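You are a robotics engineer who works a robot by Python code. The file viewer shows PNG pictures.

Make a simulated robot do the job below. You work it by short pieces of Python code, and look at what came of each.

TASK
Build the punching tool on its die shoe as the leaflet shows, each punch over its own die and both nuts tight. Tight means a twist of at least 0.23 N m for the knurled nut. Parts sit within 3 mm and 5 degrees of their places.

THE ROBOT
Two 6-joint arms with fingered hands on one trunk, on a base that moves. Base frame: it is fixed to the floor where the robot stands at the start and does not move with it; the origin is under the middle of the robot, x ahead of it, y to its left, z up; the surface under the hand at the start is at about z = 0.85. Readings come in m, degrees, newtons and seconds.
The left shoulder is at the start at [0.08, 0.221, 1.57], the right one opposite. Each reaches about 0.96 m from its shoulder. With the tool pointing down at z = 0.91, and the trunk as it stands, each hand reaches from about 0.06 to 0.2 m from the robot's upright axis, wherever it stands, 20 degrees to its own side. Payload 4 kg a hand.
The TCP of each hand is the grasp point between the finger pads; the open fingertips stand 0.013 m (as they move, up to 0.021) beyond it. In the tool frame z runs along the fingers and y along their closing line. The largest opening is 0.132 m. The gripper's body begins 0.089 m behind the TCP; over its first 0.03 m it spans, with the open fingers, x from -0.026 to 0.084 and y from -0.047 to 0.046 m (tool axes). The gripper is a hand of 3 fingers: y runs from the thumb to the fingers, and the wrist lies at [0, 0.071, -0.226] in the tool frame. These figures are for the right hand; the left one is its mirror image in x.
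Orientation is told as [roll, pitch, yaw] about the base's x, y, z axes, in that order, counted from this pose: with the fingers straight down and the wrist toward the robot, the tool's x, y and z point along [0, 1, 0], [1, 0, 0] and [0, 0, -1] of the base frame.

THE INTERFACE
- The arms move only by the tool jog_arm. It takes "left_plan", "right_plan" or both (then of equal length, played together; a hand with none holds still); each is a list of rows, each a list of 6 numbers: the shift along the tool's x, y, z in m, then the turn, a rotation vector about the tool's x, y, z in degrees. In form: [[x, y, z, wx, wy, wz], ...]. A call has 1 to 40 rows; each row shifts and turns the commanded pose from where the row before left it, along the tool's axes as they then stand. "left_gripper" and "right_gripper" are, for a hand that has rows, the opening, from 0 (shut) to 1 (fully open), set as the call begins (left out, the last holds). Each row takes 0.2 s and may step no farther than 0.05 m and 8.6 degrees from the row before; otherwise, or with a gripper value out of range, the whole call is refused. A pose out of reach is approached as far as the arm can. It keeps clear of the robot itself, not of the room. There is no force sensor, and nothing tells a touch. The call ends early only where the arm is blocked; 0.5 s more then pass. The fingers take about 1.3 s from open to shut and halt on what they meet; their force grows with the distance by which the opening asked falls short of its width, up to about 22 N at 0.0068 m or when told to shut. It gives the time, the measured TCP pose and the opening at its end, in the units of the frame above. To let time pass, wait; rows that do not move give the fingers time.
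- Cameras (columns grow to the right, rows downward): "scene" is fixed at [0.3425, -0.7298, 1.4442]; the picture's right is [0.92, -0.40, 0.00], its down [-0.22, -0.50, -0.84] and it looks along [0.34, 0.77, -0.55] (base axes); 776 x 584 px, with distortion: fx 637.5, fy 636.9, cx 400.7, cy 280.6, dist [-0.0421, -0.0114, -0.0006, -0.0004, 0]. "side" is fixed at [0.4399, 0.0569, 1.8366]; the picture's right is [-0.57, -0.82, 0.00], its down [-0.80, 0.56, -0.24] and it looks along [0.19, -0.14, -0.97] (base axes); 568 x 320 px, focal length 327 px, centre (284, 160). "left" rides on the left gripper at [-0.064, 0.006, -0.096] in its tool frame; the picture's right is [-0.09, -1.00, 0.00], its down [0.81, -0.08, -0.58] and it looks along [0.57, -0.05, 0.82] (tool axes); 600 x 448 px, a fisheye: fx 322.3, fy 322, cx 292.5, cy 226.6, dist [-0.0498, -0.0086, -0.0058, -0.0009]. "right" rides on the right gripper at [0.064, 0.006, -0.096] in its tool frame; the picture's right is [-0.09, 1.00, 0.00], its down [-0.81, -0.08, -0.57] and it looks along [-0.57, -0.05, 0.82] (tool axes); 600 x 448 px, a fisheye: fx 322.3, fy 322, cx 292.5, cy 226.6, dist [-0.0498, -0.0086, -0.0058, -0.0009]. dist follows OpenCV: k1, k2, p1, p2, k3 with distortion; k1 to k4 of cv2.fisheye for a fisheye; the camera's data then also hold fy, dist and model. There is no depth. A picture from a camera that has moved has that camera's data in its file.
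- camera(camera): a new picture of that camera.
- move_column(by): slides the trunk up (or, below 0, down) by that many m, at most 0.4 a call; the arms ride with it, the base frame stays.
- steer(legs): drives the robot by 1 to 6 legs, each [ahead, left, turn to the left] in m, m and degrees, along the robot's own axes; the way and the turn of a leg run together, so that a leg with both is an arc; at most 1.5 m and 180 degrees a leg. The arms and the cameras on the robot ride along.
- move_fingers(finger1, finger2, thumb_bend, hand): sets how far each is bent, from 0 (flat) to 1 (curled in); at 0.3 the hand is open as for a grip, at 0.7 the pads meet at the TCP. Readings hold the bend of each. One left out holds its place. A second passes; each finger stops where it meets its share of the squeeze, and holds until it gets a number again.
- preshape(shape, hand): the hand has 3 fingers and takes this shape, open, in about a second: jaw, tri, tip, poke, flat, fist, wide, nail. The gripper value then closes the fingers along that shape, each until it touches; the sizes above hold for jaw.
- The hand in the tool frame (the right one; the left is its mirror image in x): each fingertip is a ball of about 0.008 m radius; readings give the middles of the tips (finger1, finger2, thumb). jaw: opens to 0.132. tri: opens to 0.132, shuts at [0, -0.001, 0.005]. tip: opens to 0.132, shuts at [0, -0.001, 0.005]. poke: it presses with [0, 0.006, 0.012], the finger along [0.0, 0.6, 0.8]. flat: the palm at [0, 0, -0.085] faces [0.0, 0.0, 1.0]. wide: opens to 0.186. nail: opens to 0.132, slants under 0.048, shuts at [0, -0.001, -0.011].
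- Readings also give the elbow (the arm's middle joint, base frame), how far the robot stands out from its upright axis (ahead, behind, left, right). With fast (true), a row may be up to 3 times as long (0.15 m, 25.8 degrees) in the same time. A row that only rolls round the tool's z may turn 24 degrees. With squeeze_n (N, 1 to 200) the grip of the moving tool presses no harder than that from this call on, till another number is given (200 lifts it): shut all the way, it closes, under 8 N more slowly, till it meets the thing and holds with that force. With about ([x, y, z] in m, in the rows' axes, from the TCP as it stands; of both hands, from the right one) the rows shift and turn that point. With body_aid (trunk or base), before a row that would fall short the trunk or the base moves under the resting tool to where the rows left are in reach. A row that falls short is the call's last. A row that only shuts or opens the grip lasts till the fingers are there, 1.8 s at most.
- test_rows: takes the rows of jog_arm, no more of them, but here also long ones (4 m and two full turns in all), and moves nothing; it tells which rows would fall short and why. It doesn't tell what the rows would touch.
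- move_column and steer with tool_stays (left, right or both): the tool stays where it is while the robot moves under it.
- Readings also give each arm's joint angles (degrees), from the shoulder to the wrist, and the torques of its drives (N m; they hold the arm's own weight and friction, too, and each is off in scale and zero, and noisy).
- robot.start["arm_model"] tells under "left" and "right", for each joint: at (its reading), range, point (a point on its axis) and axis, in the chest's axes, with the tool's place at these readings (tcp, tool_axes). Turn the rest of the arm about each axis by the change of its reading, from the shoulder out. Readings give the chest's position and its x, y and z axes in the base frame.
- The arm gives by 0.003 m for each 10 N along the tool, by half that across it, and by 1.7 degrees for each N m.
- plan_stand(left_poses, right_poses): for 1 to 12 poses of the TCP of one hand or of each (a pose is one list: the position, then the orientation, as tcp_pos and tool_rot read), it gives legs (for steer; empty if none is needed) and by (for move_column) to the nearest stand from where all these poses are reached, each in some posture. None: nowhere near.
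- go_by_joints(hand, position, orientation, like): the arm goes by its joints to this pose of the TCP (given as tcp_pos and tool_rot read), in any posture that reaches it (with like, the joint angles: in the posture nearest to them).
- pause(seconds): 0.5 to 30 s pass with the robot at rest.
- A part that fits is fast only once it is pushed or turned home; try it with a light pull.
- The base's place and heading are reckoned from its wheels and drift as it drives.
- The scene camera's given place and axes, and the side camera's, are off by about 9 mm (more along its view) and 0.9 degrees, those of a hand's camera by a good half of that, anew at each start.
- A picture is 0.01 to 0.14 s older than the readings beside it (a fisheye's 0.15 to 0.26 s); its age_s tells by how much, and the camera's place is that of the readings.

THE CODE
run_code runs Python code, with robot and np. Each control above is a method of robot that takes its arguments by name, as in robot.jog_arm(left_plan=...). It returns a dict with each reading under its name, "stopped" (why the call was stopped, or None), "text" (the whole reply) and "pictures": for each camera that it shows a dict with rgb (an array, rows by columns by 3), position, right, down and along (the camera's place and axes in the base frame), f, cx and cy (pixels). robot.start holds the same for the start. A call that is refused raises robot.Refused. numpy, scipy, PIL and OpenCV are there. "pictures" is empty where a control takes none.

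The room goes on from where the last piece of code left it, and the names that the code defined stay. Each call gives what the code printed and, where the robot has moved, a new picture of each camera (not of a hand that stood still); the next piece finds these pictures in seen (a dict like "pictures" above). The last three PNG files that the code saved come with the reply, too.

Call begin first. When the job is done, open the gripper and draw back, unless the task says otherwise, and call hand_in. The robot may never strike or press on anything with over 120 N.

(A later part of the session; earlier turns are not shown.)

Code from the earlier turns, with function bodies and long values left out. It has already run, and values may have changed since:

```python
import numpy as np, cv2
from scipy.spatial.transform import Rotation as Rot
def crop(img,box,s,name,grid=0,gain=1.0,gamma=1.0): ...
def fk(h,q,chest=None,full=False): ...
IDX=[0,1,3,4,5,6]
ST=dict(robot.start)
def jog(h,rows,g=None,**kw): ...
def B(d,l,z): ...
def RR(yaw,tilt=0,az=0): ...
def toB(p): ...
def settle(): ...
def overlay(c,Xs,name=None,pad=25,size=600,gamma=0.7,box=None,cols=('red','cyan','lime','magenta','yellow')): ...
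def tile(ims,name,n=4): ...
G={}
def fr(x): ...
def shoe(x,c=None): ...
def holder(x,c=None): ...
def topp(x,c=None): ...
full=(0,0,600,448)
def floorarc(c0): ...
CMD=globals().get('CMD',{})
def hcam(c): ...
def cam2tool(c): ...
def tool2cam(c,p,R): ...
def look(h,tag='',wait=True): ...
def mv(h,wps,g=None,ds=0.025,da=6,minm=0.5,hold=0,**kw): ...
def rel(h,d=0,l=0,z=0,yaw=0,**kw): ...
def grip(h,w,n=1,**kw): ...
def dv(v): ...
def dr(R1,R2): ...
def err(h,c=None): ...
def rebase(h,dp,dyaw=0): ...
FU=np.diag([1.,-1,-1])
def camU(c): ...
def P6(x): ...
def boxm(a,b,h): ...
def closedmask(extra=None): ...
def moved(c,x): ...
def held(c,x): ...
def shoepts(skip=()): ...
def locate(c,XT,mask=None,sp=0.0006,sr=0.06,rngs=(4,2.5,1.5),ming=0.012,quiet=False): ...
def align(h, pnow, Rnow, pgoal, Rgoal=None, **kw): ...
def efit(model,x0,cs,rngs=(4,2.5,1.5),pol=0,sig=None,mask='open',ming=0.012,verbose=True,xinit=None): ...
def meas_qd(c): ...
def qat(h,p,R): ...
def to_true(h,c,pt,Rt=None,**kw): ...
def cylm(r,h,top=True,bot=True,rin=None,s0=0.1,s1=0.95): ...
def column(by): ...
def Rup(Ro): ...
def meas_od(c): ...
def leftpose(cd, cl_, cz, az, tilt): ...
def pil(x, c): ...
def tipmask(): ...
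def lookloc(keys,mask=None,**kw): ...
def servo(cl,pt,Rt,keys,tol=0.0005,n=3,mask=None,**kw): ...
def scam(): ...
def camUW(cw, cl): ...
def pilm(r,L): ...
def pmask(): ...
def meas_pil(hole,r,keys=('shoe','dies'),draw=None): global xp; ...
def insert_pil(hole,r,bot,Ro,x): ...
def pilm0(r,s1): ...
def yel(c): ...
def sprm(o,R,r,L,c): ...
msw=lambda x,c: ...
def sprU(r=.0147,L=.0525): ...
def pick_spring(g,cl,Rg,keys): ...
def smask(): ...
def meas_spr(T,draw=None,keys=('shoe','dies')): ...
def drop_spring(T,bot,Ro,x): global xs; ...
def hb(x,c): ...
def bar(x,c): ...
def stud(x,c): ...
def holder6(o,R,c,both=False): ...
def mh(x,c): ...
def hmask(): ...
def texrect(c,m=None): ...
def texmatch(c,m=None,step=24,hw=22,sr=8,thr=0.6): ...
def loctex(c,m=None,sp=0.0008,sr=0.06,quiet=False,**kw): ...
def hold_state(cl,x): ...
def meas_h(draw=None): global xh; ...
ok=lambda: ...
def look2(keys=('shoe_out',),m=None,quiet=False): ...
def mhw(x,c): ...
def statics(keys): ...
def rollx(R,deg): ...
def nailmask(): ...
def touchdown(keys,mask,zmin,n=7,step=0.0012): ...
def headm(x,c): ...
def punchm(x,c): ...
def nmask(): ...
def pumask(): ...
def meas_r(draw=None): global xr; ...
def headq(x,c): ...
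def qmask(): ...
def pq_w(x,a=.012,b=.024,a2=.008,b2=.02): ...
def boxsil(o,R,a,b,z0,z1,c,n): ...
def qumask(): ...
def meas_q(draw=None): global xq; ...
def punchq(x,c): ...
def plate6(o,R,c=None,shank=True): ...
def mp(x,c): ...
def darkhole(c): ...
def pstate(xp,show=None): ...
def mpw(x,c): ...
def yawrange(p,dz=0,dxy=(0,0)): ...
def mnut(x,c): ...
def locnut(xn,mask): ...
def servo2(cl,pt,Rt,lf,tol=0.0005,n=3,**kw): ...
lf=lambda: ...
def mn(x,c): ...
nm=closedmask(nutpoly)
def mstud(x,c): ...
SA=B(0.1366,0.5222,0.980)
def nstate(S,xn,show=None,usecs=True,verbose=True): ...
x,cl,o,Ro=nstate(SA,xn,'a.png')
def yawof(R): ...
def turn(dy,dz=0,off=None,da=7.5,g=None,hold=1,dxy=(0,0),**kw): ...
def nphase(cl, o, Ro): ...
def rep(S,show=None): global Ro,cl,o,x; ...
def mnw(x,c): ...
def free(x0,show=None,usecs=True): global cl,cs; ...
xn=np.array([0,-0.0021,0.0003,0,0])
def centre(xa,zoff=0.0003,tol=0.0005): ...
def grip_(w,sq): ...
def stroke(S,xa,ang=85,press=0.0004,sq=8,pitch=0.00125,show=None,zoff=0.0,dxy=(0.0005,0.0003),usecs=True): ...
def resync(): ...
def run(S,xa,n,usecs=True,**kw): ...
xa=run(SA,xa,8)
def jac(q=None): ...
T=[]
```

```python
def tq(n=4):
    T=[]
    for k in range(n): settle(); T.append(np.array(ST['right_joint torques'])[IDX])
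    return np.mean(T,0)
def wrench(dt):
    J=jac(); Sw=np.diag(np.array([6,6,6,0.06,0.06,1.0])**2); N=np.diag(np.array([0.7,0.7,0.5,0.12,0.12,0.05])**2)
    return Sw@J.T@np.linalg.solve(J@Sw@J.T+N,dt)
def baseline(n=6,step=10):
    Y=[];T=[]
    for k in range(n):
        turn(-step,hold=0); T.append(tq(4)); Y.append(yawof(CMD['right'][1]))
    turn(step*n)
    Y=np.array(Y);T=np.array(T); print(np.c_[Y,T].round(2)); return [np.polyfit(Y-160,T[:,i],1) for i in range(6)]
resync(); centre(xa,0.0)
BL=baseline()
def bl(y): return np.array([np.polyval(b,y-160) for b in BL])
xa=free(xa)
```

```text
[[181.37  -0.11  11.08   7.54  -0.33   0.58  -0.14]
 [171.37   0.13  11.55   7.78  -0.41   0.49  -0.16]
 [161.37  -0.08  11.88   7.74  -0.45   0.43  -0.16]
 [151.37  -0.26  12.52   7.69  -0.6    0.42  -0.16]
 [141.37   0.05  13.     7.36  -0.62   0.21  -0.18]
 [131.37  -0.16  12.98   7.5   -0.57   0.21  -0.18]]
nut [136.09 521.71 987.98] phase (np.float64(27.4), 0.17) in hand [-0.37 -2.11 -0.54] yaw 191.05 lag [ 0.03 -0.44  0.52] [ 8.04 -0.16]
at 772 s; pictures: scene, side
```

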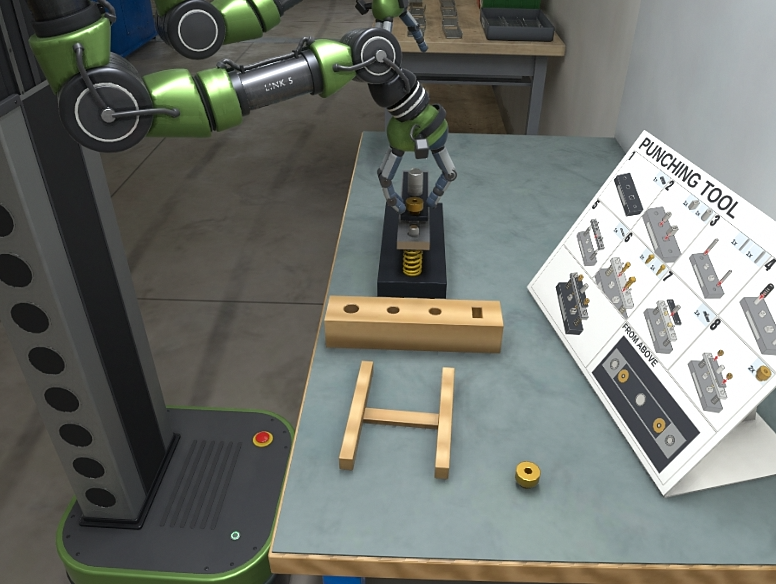

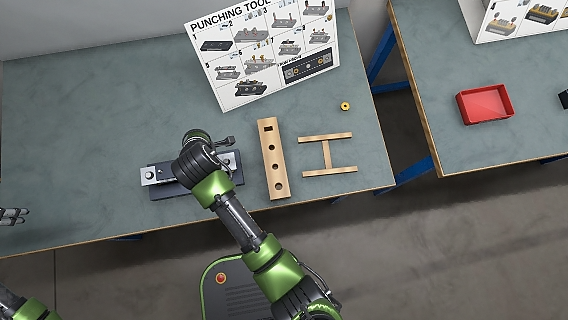

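```python
def tstep(S,show=None):
    global cl
    t=tq(3); y=yawof(CMD['right'][1]); w=wrench(t-bl(y))
    x,cl,o,Ro=nstate(S,xn,show,verbose=False); ph=nphase(cl,o,Ro)[0]; ya=yawof(cam2tool(cl)[1])
    print('cmd %.1f yawlag %.2f phase %.1f  Mz %.2f  F'%(y,ya-y,ph,w[5]),w[:3].round(1),'dT',(t-bl(y))[3:].round(2),'nut',(x[:3]*1000).round(1),'w',ST['right_grip_width'])
    return w,ph
resync(); centre(xa,0.0008)
grip_(0.0,8); grip_(0.0,200)
w,ph=tstep(SA)
for k in range(8):
    turn(-4,hold=0); w,ph=tstep(SA,'a.png')
    if w[5]>0.5: break
```

```text
cmd 191.4 yawlag -0.39 phase 27.2  Mz -0.07  F [ 0.3  1.3 -1.8] dT [-0.   -0.17 -0.08] nut [-0.8 -2.3  0.5] w 0.0182
cmd 187.4 yawlag 0.24 phase 27.5  Mz 0.07  F [ 0.2  0.8 -4.6] dT [-0.12  0.08  0.03] nut [-0.8 -2.3  0.5] w 0.0182
cmd 183.4 yawlag 0.22 phase 24.4  Mz 0.04  F [ 0.   2.4 -4.1] dT [ 0.1  -0.26  0.03] nut [-0.9 -2.1  0.5] w 0.0184
cmd 179.4 yawlag 0.25 phase 21.1  Mz 0.20  F [-1.7  0.4 -3.9] dT [0.21 0.32 0.31] nut [-0.7 -2.2  0.5] w 0.0184
cmd 175.4 yawlag 0.25 phase 17.6  Mz 0.20  F [-3. -0. -3.] dT [0.41 0.49 0.43] nut [-0.6 -2.1  0.5] w 0.0183
cmd 171.4 yawlag 0.42 phase 13.8  Mz 0.25  F [-3.2 -0.  -4.8] dT [0.34 0.63 0.49] nut [-0.5 -2.1  0.5] w 0.0183
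cmd 167.4 yawlag 0.40 phase 11.0  Mz 0.27  F [-4.1  0.9 -5.3] dT [0.51 0.67 0.58] nut [-0.4 -1.9  0.5] w 0.0182
cmd 163.4 yawlag 0.26 phase 7.2  Mz 0.24  F [-2.5  0.7 -3.9] dT [0.24 0.37 0.41] nut [-0.6 -1.9  0.5] w 0.0182
cmd 159.4 yawlag 0.27 phase 3.5  Mz 0.22  F [-3.4  0.6 -3.4] dT [0.38 0.54 0.47] nut [-0.6 -1.8  0.5] w 0.0178
at 798 s; pictures: scene, right, side, a.png
```

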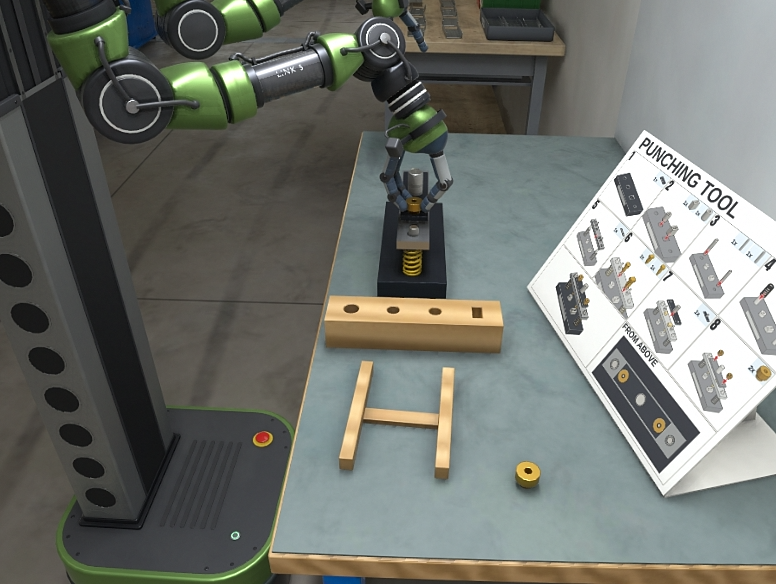

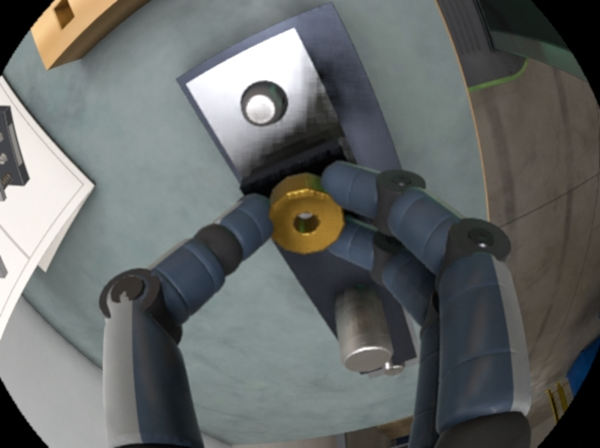

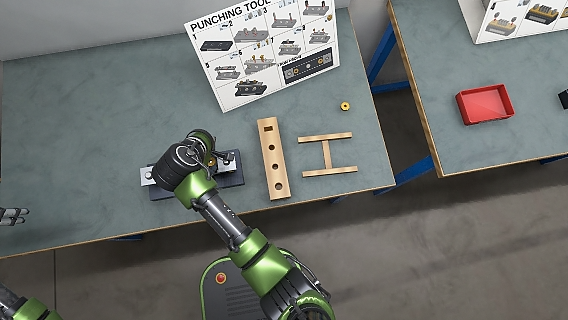

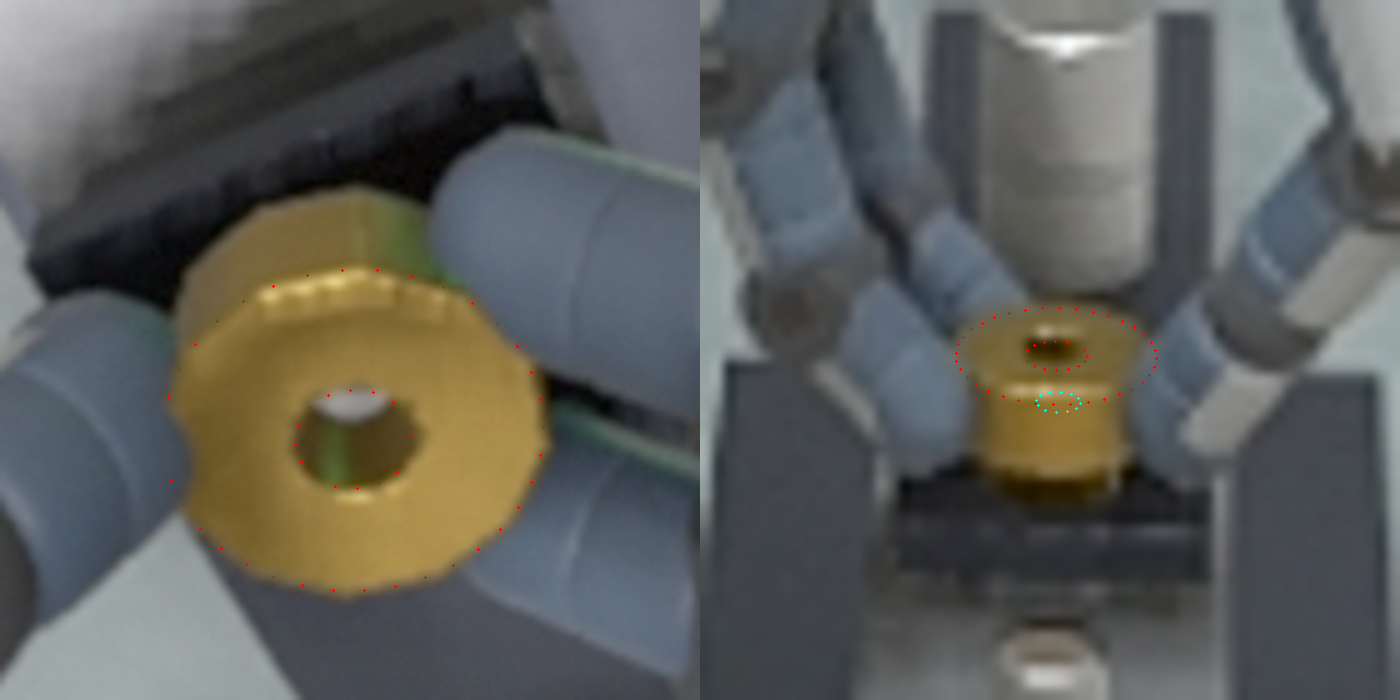

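```python
for k in range(8):
    turn(-5,hold=0,dz=-0.0003 if k<3 else 0); w,ph=tstep(SA,'a.png')
    if w[5]>0.5: break
```

```text
cmd 154.4 yawlag 0.55 phase 29.4  Mz 0.34  F [-3.7  0.5 -3.2] dT [0.33 0.59 0.6 ] nut [-0.7 -1.8  0.5] w 0.0178
cmd 149.4 yawlag 0.41 phase 25.1  Mz 0.25  F [-2.9  1.6 -4.3] dT [0.33 0.39 0.45] nut [-0.7 -1.8  0.5] w 0.0178
cmd 144.4 yawlag 0.56 phase 20.7  Mz 0.29  F [-3.5  1.7 -3.9] dT [0.37 0.48 0.53] nut [-0.8 -1.9  0.5] w 0.0178
cmd 139.4 yawlag 0.30 phase 17.5  Mz 0.36  F [-3.8  1.2 -1.2] dT [0.4  0.5  0.62] nut [-1.2 -1.9  0.5] w 0.0178
cmd 134.4 yawlag 0.56 phase 13.9  Mz 0.37  F [-4.1  1.3 -1.5] dT [0.34 0.61 0.66] nut [-1.3 -1.9  0.6] w 0.0179
cmd 129.4 yawlag 0.68 phase 9.2  Mz 0.32  F [-3.5  2.3 -0.7] dT [0.53 0.48 0.57] nut [-1.5 -1.9  0.6] w 0.0182
cmd 124.4 yawlag 0.59 phase 5.3  Mz 0.37  F [-3.4  2.9 -1.3] dT [0.58 0.46 0.59] nut [-1.6 -1.9  0.6] w 0.0182
cmd 119.4 yawlag 0.44 phase 0.8  Mz 0.41  F [-3.   3.5 -1.4] dT [0.6  0.38 0.59] nut [-1.7 -2.1  0.6] w 0.0181
at 820 s; pictures: scene, right, side, a.png
```

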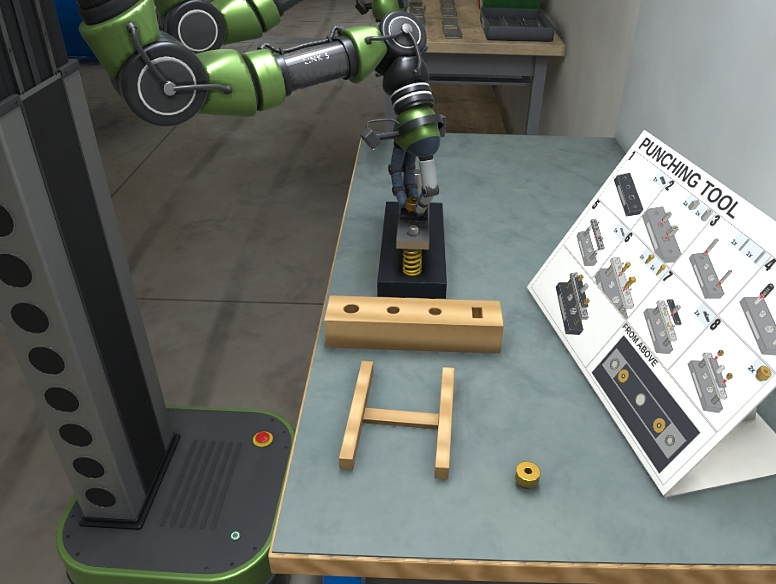

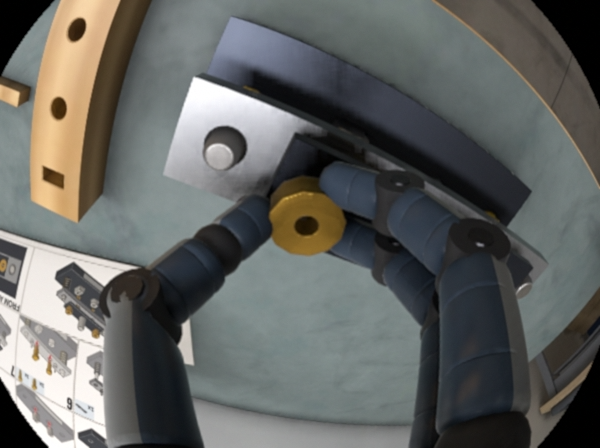

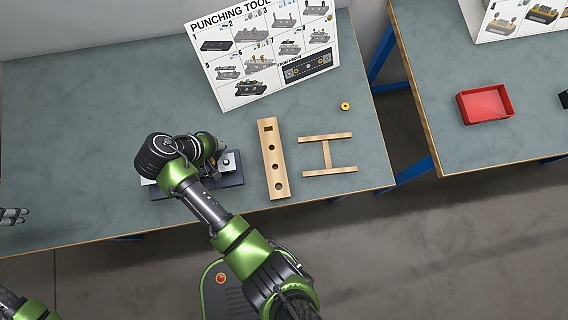

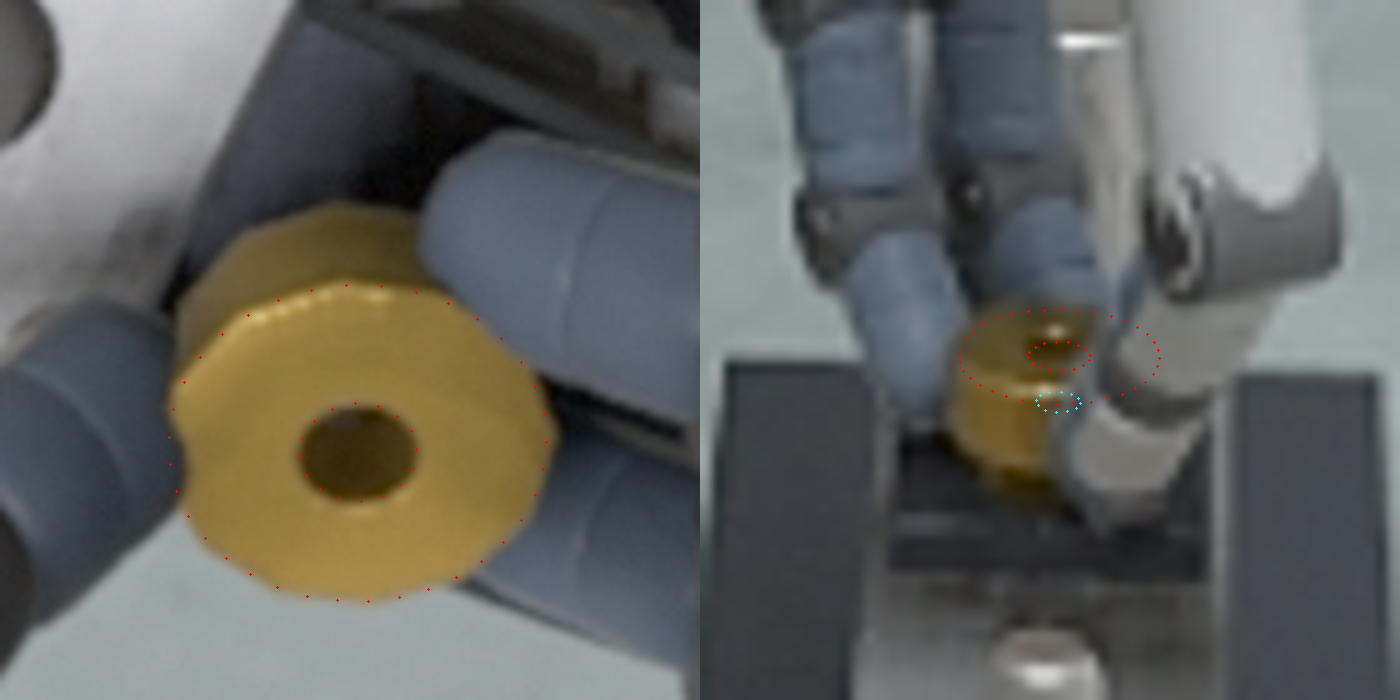

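```python
grip('right',0.036,1)
rel('right',z=0.001); 
turn(62,hold=1); xa=free(xa)
rel('right',z=0.05,ds=0.012,hold=1)
c=look('right'); cl=loctex(c,tipmask()); cs=scam()
x1=efit(mpw,G['TP'],[cl,cs],mask=[tipmask(),None],sig=[.002,.002,.002,2,2,2]); print(G['TP'],x1)
x2=efit(mhw,G['H'],[cl,cs],mask=[tipmask(),None],sig=[.002,.002,.002,2,2,2]); print(G['H'],x2)
so=statics(['out'])[0]
tile([overlay(cl,[mpw(x1,cl)[0],so],size=800),overlay(cs,[mpw(x1,cs)[0],so],size=800)],'a.png',2)
```

```text
grip 0.036 [0.59, 0.59, 0.59] [[0.0125, 0.0257, 0.005], [-0.012, 0.0247, 0.0045], [-0.0001, -0.0273, 0.0044]]
nut [135.64 522.59 988.38] phase (np.float64(2.1), 0.18) in hand [ 0.15 -2.9   1.66] yaw 181.26 lag [ 0.35  1.05 -0.56] [ 7.47 -0.07]
   loctex n 177 med px 0.11 shift [0.32 0.17 0.51] [-0.03  0.07  0.03]
   n [116, 120] med 0.31
[ 0.1358  0.5927  0.9675  0.3003  0.0919 90.759 ] [ 0.136   0.5931  0.9683  0.0653  0.2526 89.9455]
   n [149, 208] med 0.45
[ 0.1358  0.5921  0.95   -0.0858 -0.206  90.7433] [ 0.136   0.5929  0.9489 -0.5673  0.1959 89.8915]
at 827 s; pictures: scene, right, side, a.png
```

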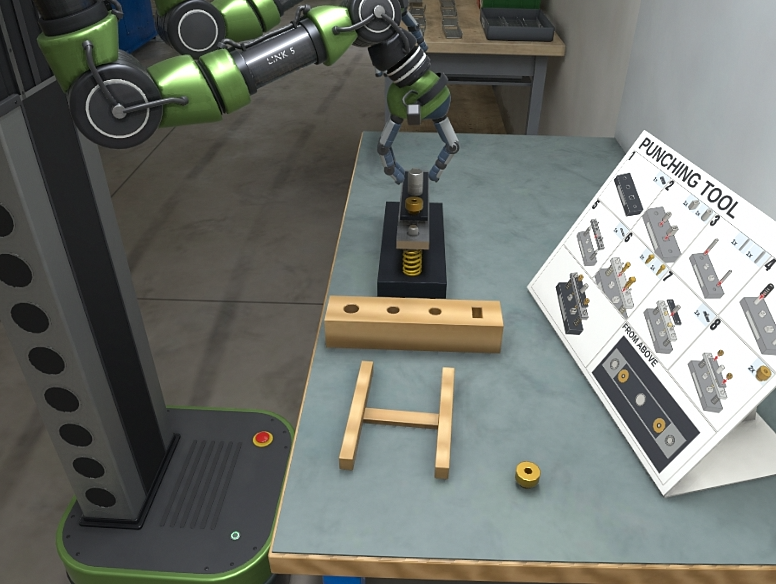

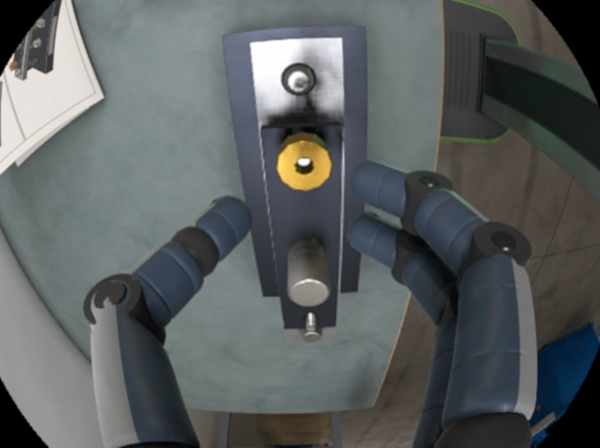

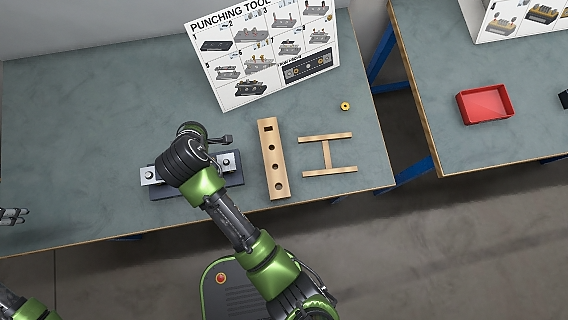

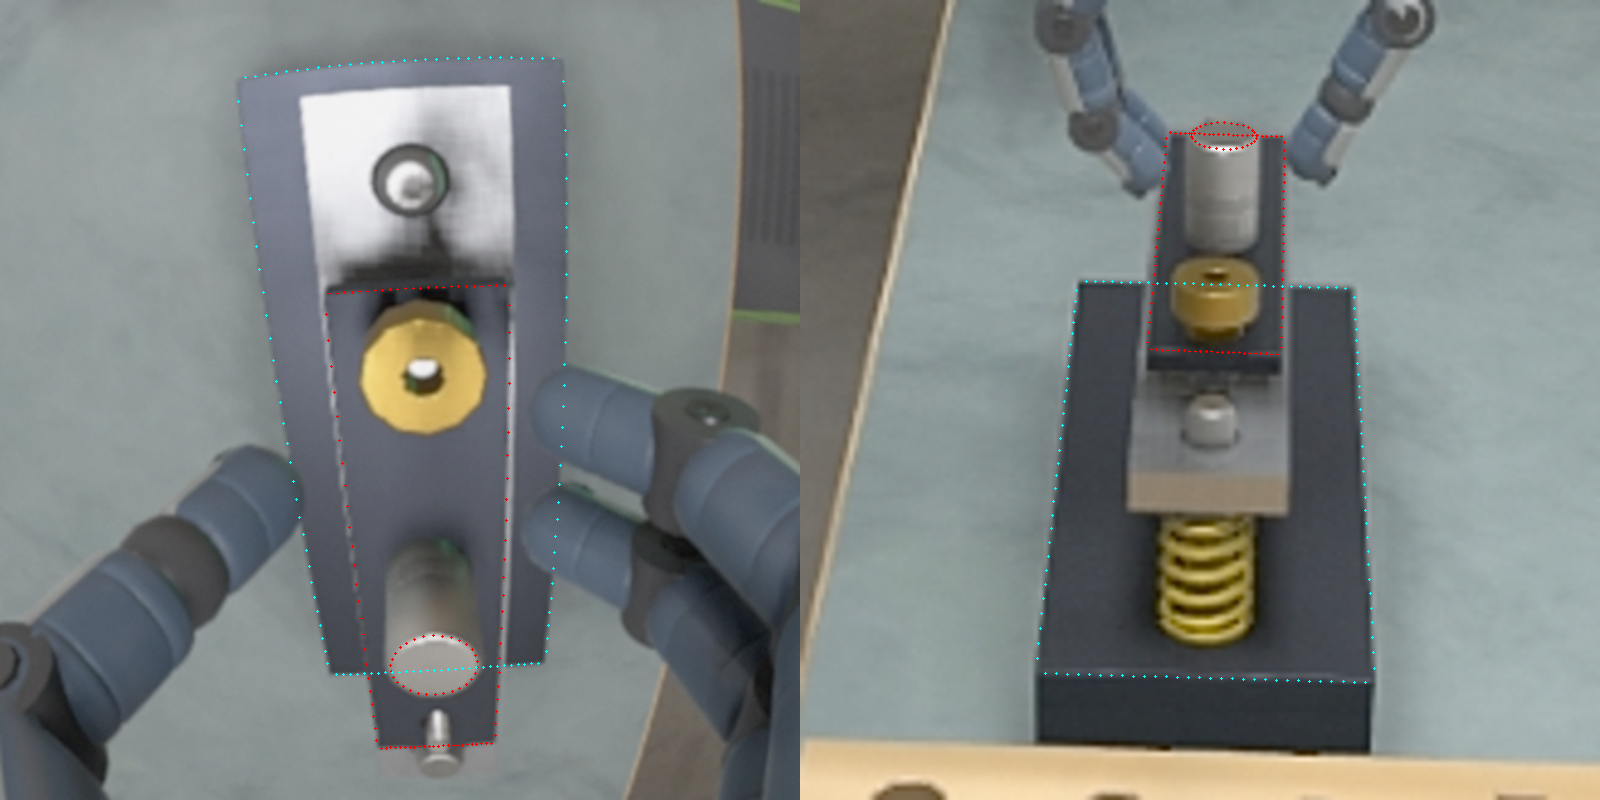

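```python
G['TP']=x1; resync()
print(qat('right',B(0.277,0.096,1.03),RR(130)))
mv('right',[(CMD['right'][0]+[0,0,0.02],None),(B(0.20,0.30,1.05),RR(150)),(B(0.262,0.11,1.04),RR(130))],g=0.046/0.132,ds=0.03,da=6,hold=0)
column(-0.09)
Rg=RR(130)
print(qat('right',B(0.2772,0.0958,0.869),Rg), ST['left_tcp_pos'])
mv('right',[(B(0.2772,0.0958,0.91)-0.002*Rg[:,1],Rg)],ds=0.012,hold=1)
c=look('right'); tm=tipmask(); cl=loctex(c,tm); err('right',cl); cs=scam()
xb=efit(mnut,[0.2772,0.0958,0.8696,0.0136,0.0042],[yel(cl),yel(cs)],mask=[tm,None],sig=[.003,.003,.0005,.001,.001]); print(xb)
tile([overlay(cl,mnut(xb,cl)[0],size=700),crop(cl,full,1.3,None)],'a.png',2)
```

```text
(array([  18,   27,   69,  -23,  -63, -144]), 0.0)
(array([  18,   29,   55,  -26,  -51, -137]), 0.0) [0.8987, 0.5675, 0.9907]
   loctex n 48 med px 0.18 shift [-0.58 -0.24  0.41] [ 0.03 -0.03 -0.11]
right at [0.2787 0.0964 0.9079] meas-cmd mm [ 0.25  2.1  -2.08] deg [ 0.05 -0.02 -0.08] q [  18   27   65  -24  -58 -141] tq [ 0.34 18.15  7.96 -0.35  0.5  -0.13]
   n [60, 60] med 0.16
[0.2774 0.0958 0.8693 0.0137 0.0042]
at 835 s; pictures: scene, right, left, side, a.png
```

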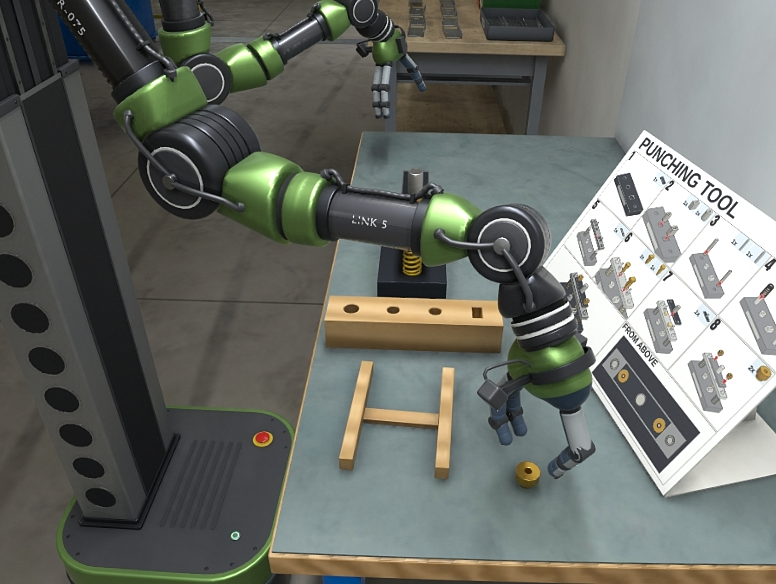

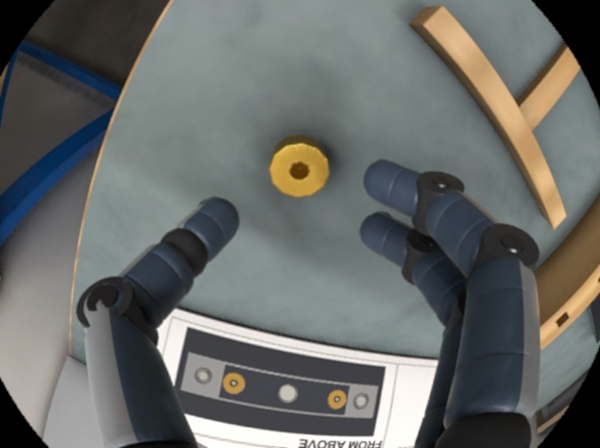

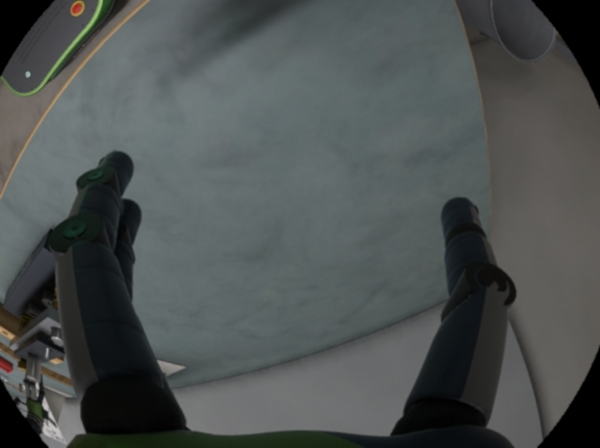

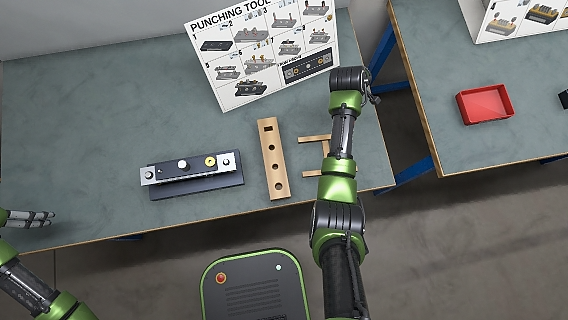

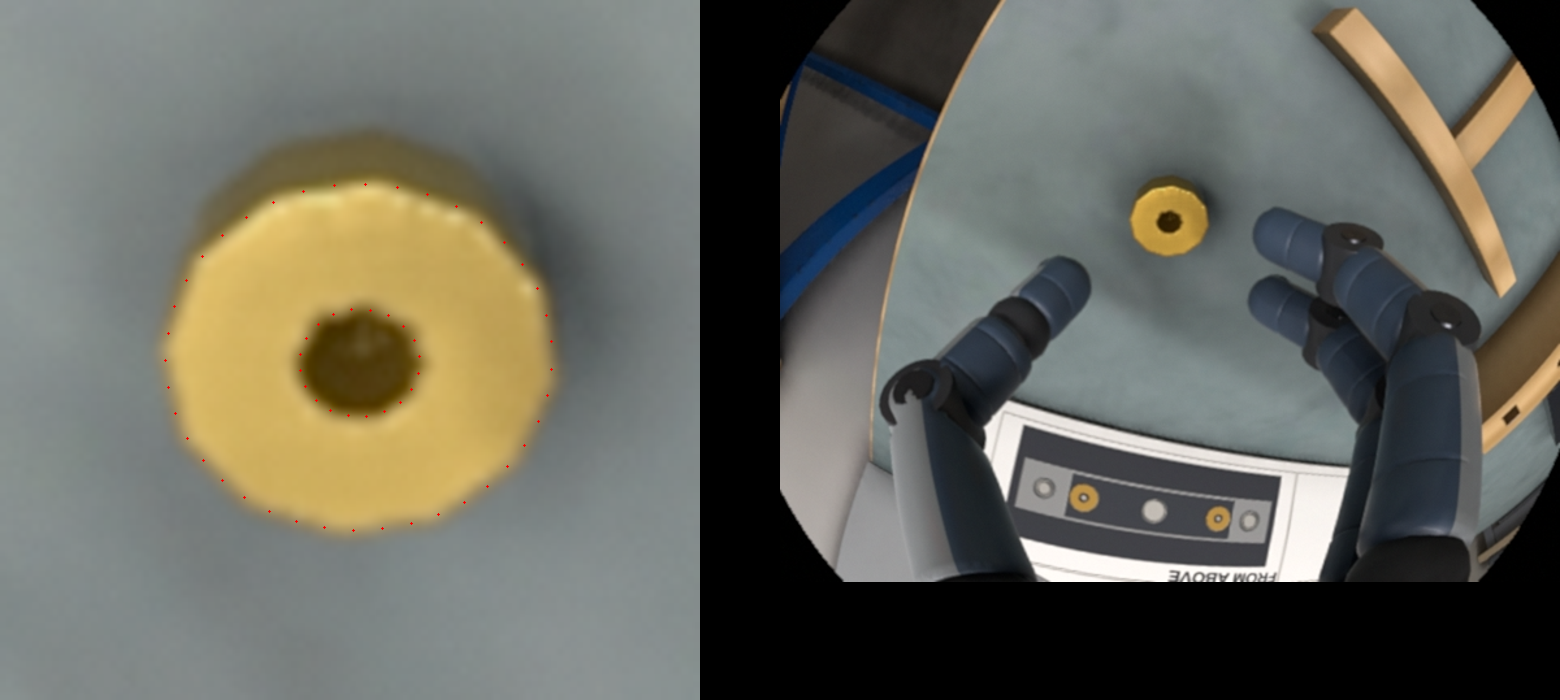

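```python
pt=B(*xb[:2],0.869)-0.002*Rg[:,1]
lf=lambda: locnut(xb,tm)
cl=servo2(cl,pt+[0,0,0.016],Rg,lf,n=1,ds=0.01)
cl=servo2(cl,pt,Rg,lf,n=3,ds=0.005)
err('right',cl); cpre=cl
e=cam2tool(cl)[0]-pt
assert np.linalg.norm(e)<0.002
grip('right',0.032,2)
grip('right',0.0,3,squeeze_n=7)
rel('right',z=0.016,ds=0.004,hold=1)
c2=look('right'); print(ST['right_grip_width'])
ims=[]
for c in (cpre,c2):
    x=efit(mn,[0,-0.002,0.0003,0,0],[camU(yel(c))],mask=None,sig=[.002,.002,.001,3,3]); print(np.round(x[:3]*1000,2),np.round(x[3:],2)); ims.append(overlay(camU(c),mn(x,camU(c))[0],size=520,box=(245,155,365,275)))
cs=scam(); ims.append(crop(cs,(487,420,567,500),6.5,None,gamma=0.7))
tile(ims,'a.png',3)
```

```text
servo [ 0.4  -0.54 -0.54]
  servo [-0.42  0.07  0.2 ]
right at [0.2783 0.0943 0.8692] meas-cmd mm [ 0.22  1.64 -2.42] deg [ 0.12 -0.22 -0.16] q [  18   28   57  -26  -52 -138] tq [ 0.36 18.41  7.83 -0.38  0.56 -0.13]
grip 0.0301 [0.61, 0.62, 0.61] [[0.0113, 0.0233, 0.0052], [-0.0113, 0.0206, 0.005], [0.0009, -0.0213, 0.0029]]
grip 0.0189 [0.65, 0.64, 0.64] [[0.0122, 0.0174, 0.0057], [-0.0127, 0.0185, 0.0052], [-0.0001, -0.0177, 0.0037]]
0.0179
   n [68] med 0.22
[ 0.16 -1.67  0.71] [-0.01 -0.15]
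   n [67] med 0.26
[-0.07 -1.77  0.32] [1.22 0.17]
at 843 s; pictures: scene, right, side, a.png
```

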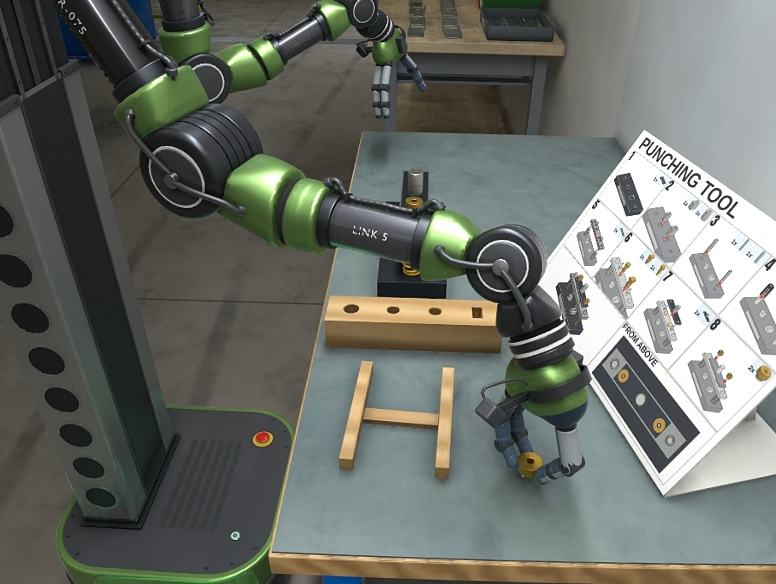

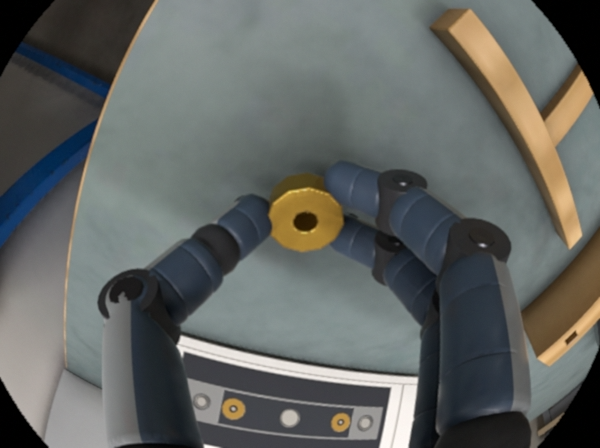

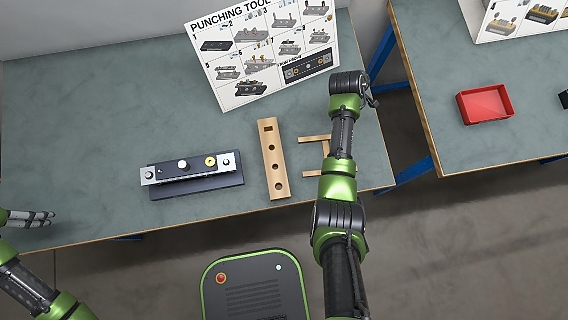

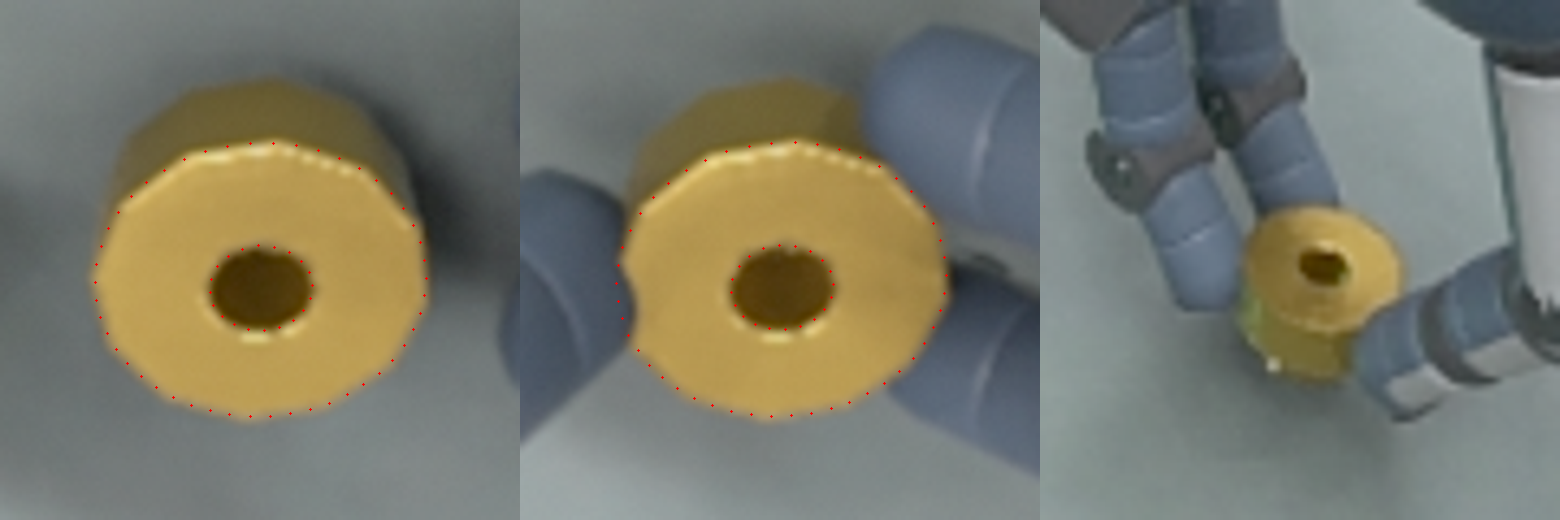

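```python
xn=np.array([-0.0001,-0.0018,0.0003,0.5,0])
mv('right',[(B(0.265,0.105,0.965),None)],ds=0.02)
column(0.09)
s2=np.array([0.136,0.6629])
mv('right',[(B(0.20,0.30,1.055),RR(145)),(B(0.137,0.60,1.055),RR(135)),(B(s2[0],s2[1],1.055),RR(125)),(B(s2[0],s2[1],1.04),RR(125))],ds=0.025,da=6,hold=1)
ca=loctex(look('right'),nm); err('right',ca)
mv('right',[(B(s2[0],s2[1],1.04),RR(200))],da=6,hold=1)
cb=loctex(look('right'),nm); err('right',cb); cs=scam()
xs=efit(mstud,[s2[0],s2[1],0.980],[ca,cb],mask=[nm,nm],sig=[.001,.001,.0005],rngs=(3,2,1.5)); print(xs)
tile([overlay(c,[mstud(xs,c)[0]],size=520,pad=15) for c in (ca,cb,cs)],'a.png',3)
```

```text
loctex n 185 med px 0.11 shift [-0.41  0.78 -0.03] [ 0.01 -0.02 -0.02]
right at [0.1391 0.665  1.0398] meas-cmd mm [ 3.14  2.06 -0.25] deg [ 0.47 -0.01 -0.16] q [ -46   29   69  -40 -103  -86] tq [ 0.67 18.85  7.44 -0.5   0.1  -0.24]
   loctex n 239 med px 0.1 shift [-0.8  -0.03 -0.29] [-0.03  0.07 -0.05]
right at [0.138  0.6652 1.0418] meas-cmd mm [2.04 2.28 1.78] deg [ 0.31 -0.31 -0.16] q [ -42   16   88  -15  -66 -156] tq [-0.43 14.92  8.36 -0.24  0.69 -0.03]
   n [36, 36] med 0.5
[0.1352 0.6631 0.9804]
at 856 s; pictures: scene, right, left, side, a.png
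```

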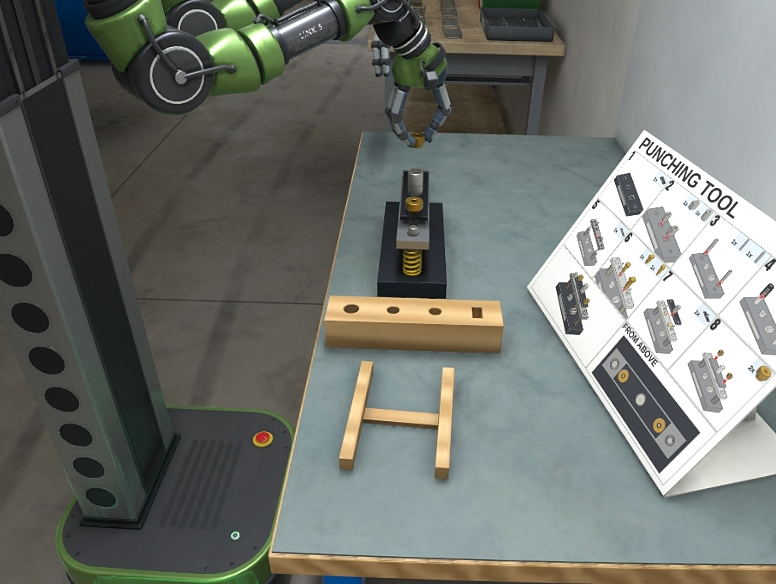

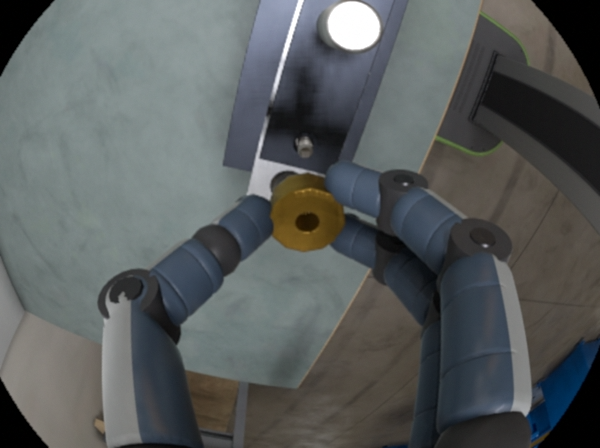

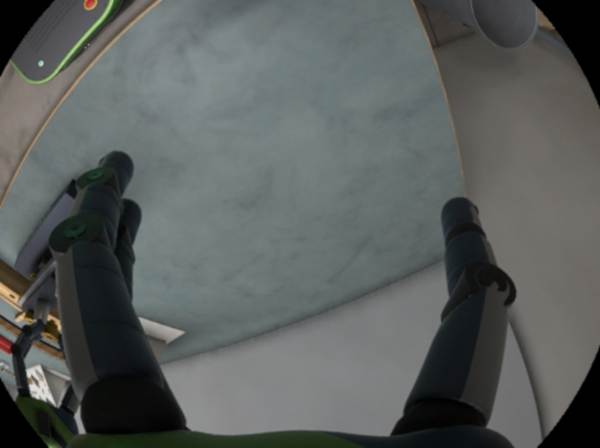

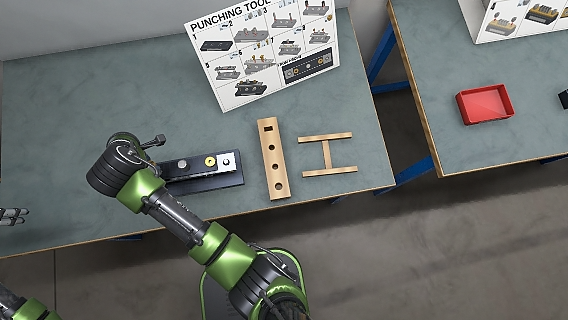

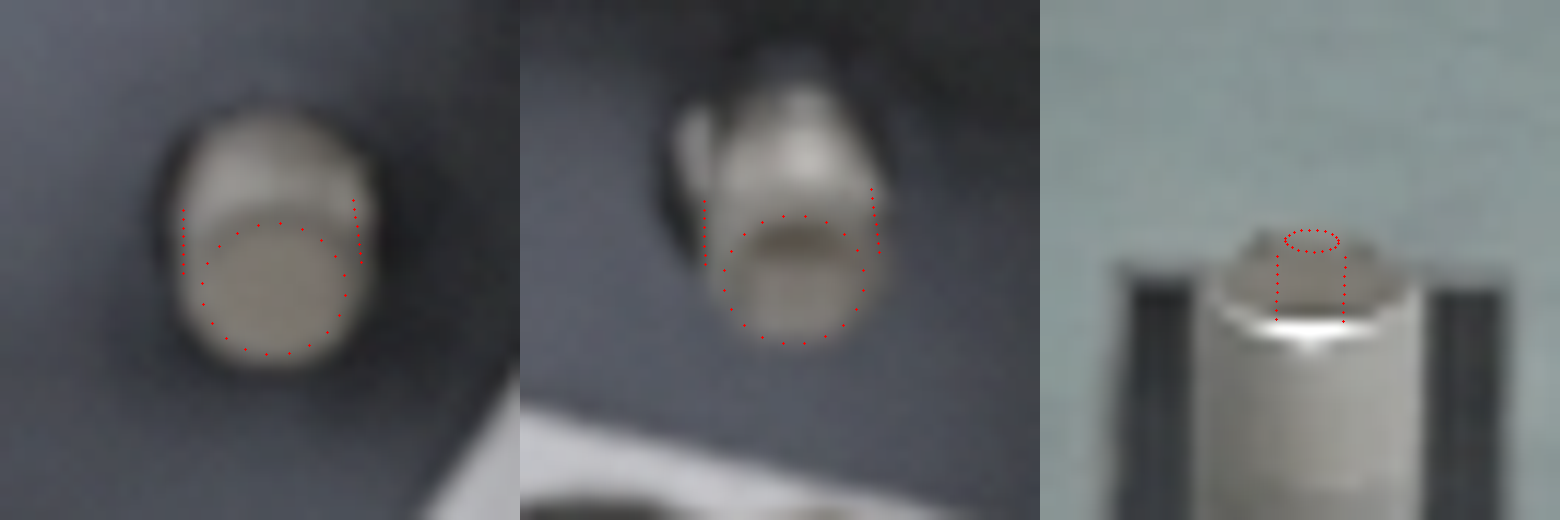

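```python
SB=B(0.1356,0.6630,0.9802); NH=0.0198
cl=cb; resync()
x,cl,o,Ro=nstate(SB,xn); xn=np.r_[x[:3],0.5,0]
p,R=cam2tool(cl); Rt=RR(203)
align('right',p,R,SB+[0,0,NH+0.004]-Rt@FU@xn[:3],Rt,ds=0.01,hold=1)
x,cl,o,Ro=nstate(SB,xn,'a.png'); err('right',cl)
e=(o-SB)[:2]
if np.linalg.norm(e)>0.0005:
    mv('right',[(CMD['right'][0]-np.r_[e,0.001],None)],hold=1); x,cl,o,Ro=nstate(SB,xn,'a.png')
```

```text
in hand [-0.27 -2.26  0.23] [ 1.2 -0.9] nut top-stud [ 0.25  1.38 61.96] bottom [ 0.87  1.33 42.17] lag [ 0.03 -0.29  0.16] [ 0.34 -0.3  -0.21] [ 7.91 -0.24]
in hand [-0.34 -2.35  0.16] [ 1.3 -0.8] nut top-stud [-0.69  0.45 22.99] bottom [-0.31  0.36  3.19] lag [-0.53  0.13 -0.59] [ 0.3   0.14 -0.31] [ 7.51 -0.15]
right at [0.1372 0.664  1.003 ] meas-cmd mm [-0.53  0.13 -0.59] deg [ 0.3   0.14 -0.31] q [ -41   16   82  -13  -60 -159] tq [-0.17 15.33  7.51 -0.19  0.64 -0.15]
in hand [-0.33 -1.62  0.21] [0.6 0.1] nut top-stud [ 1.21 -0.21 22.97] bottom [ 1.24 -0.1   3.17] lag [ 0.01 -0.36  0.35] [ 0.32  0.15 -0.31] [ 7.82 -0.16]
at 860 s; pictures: scene, right, side, a.png
```

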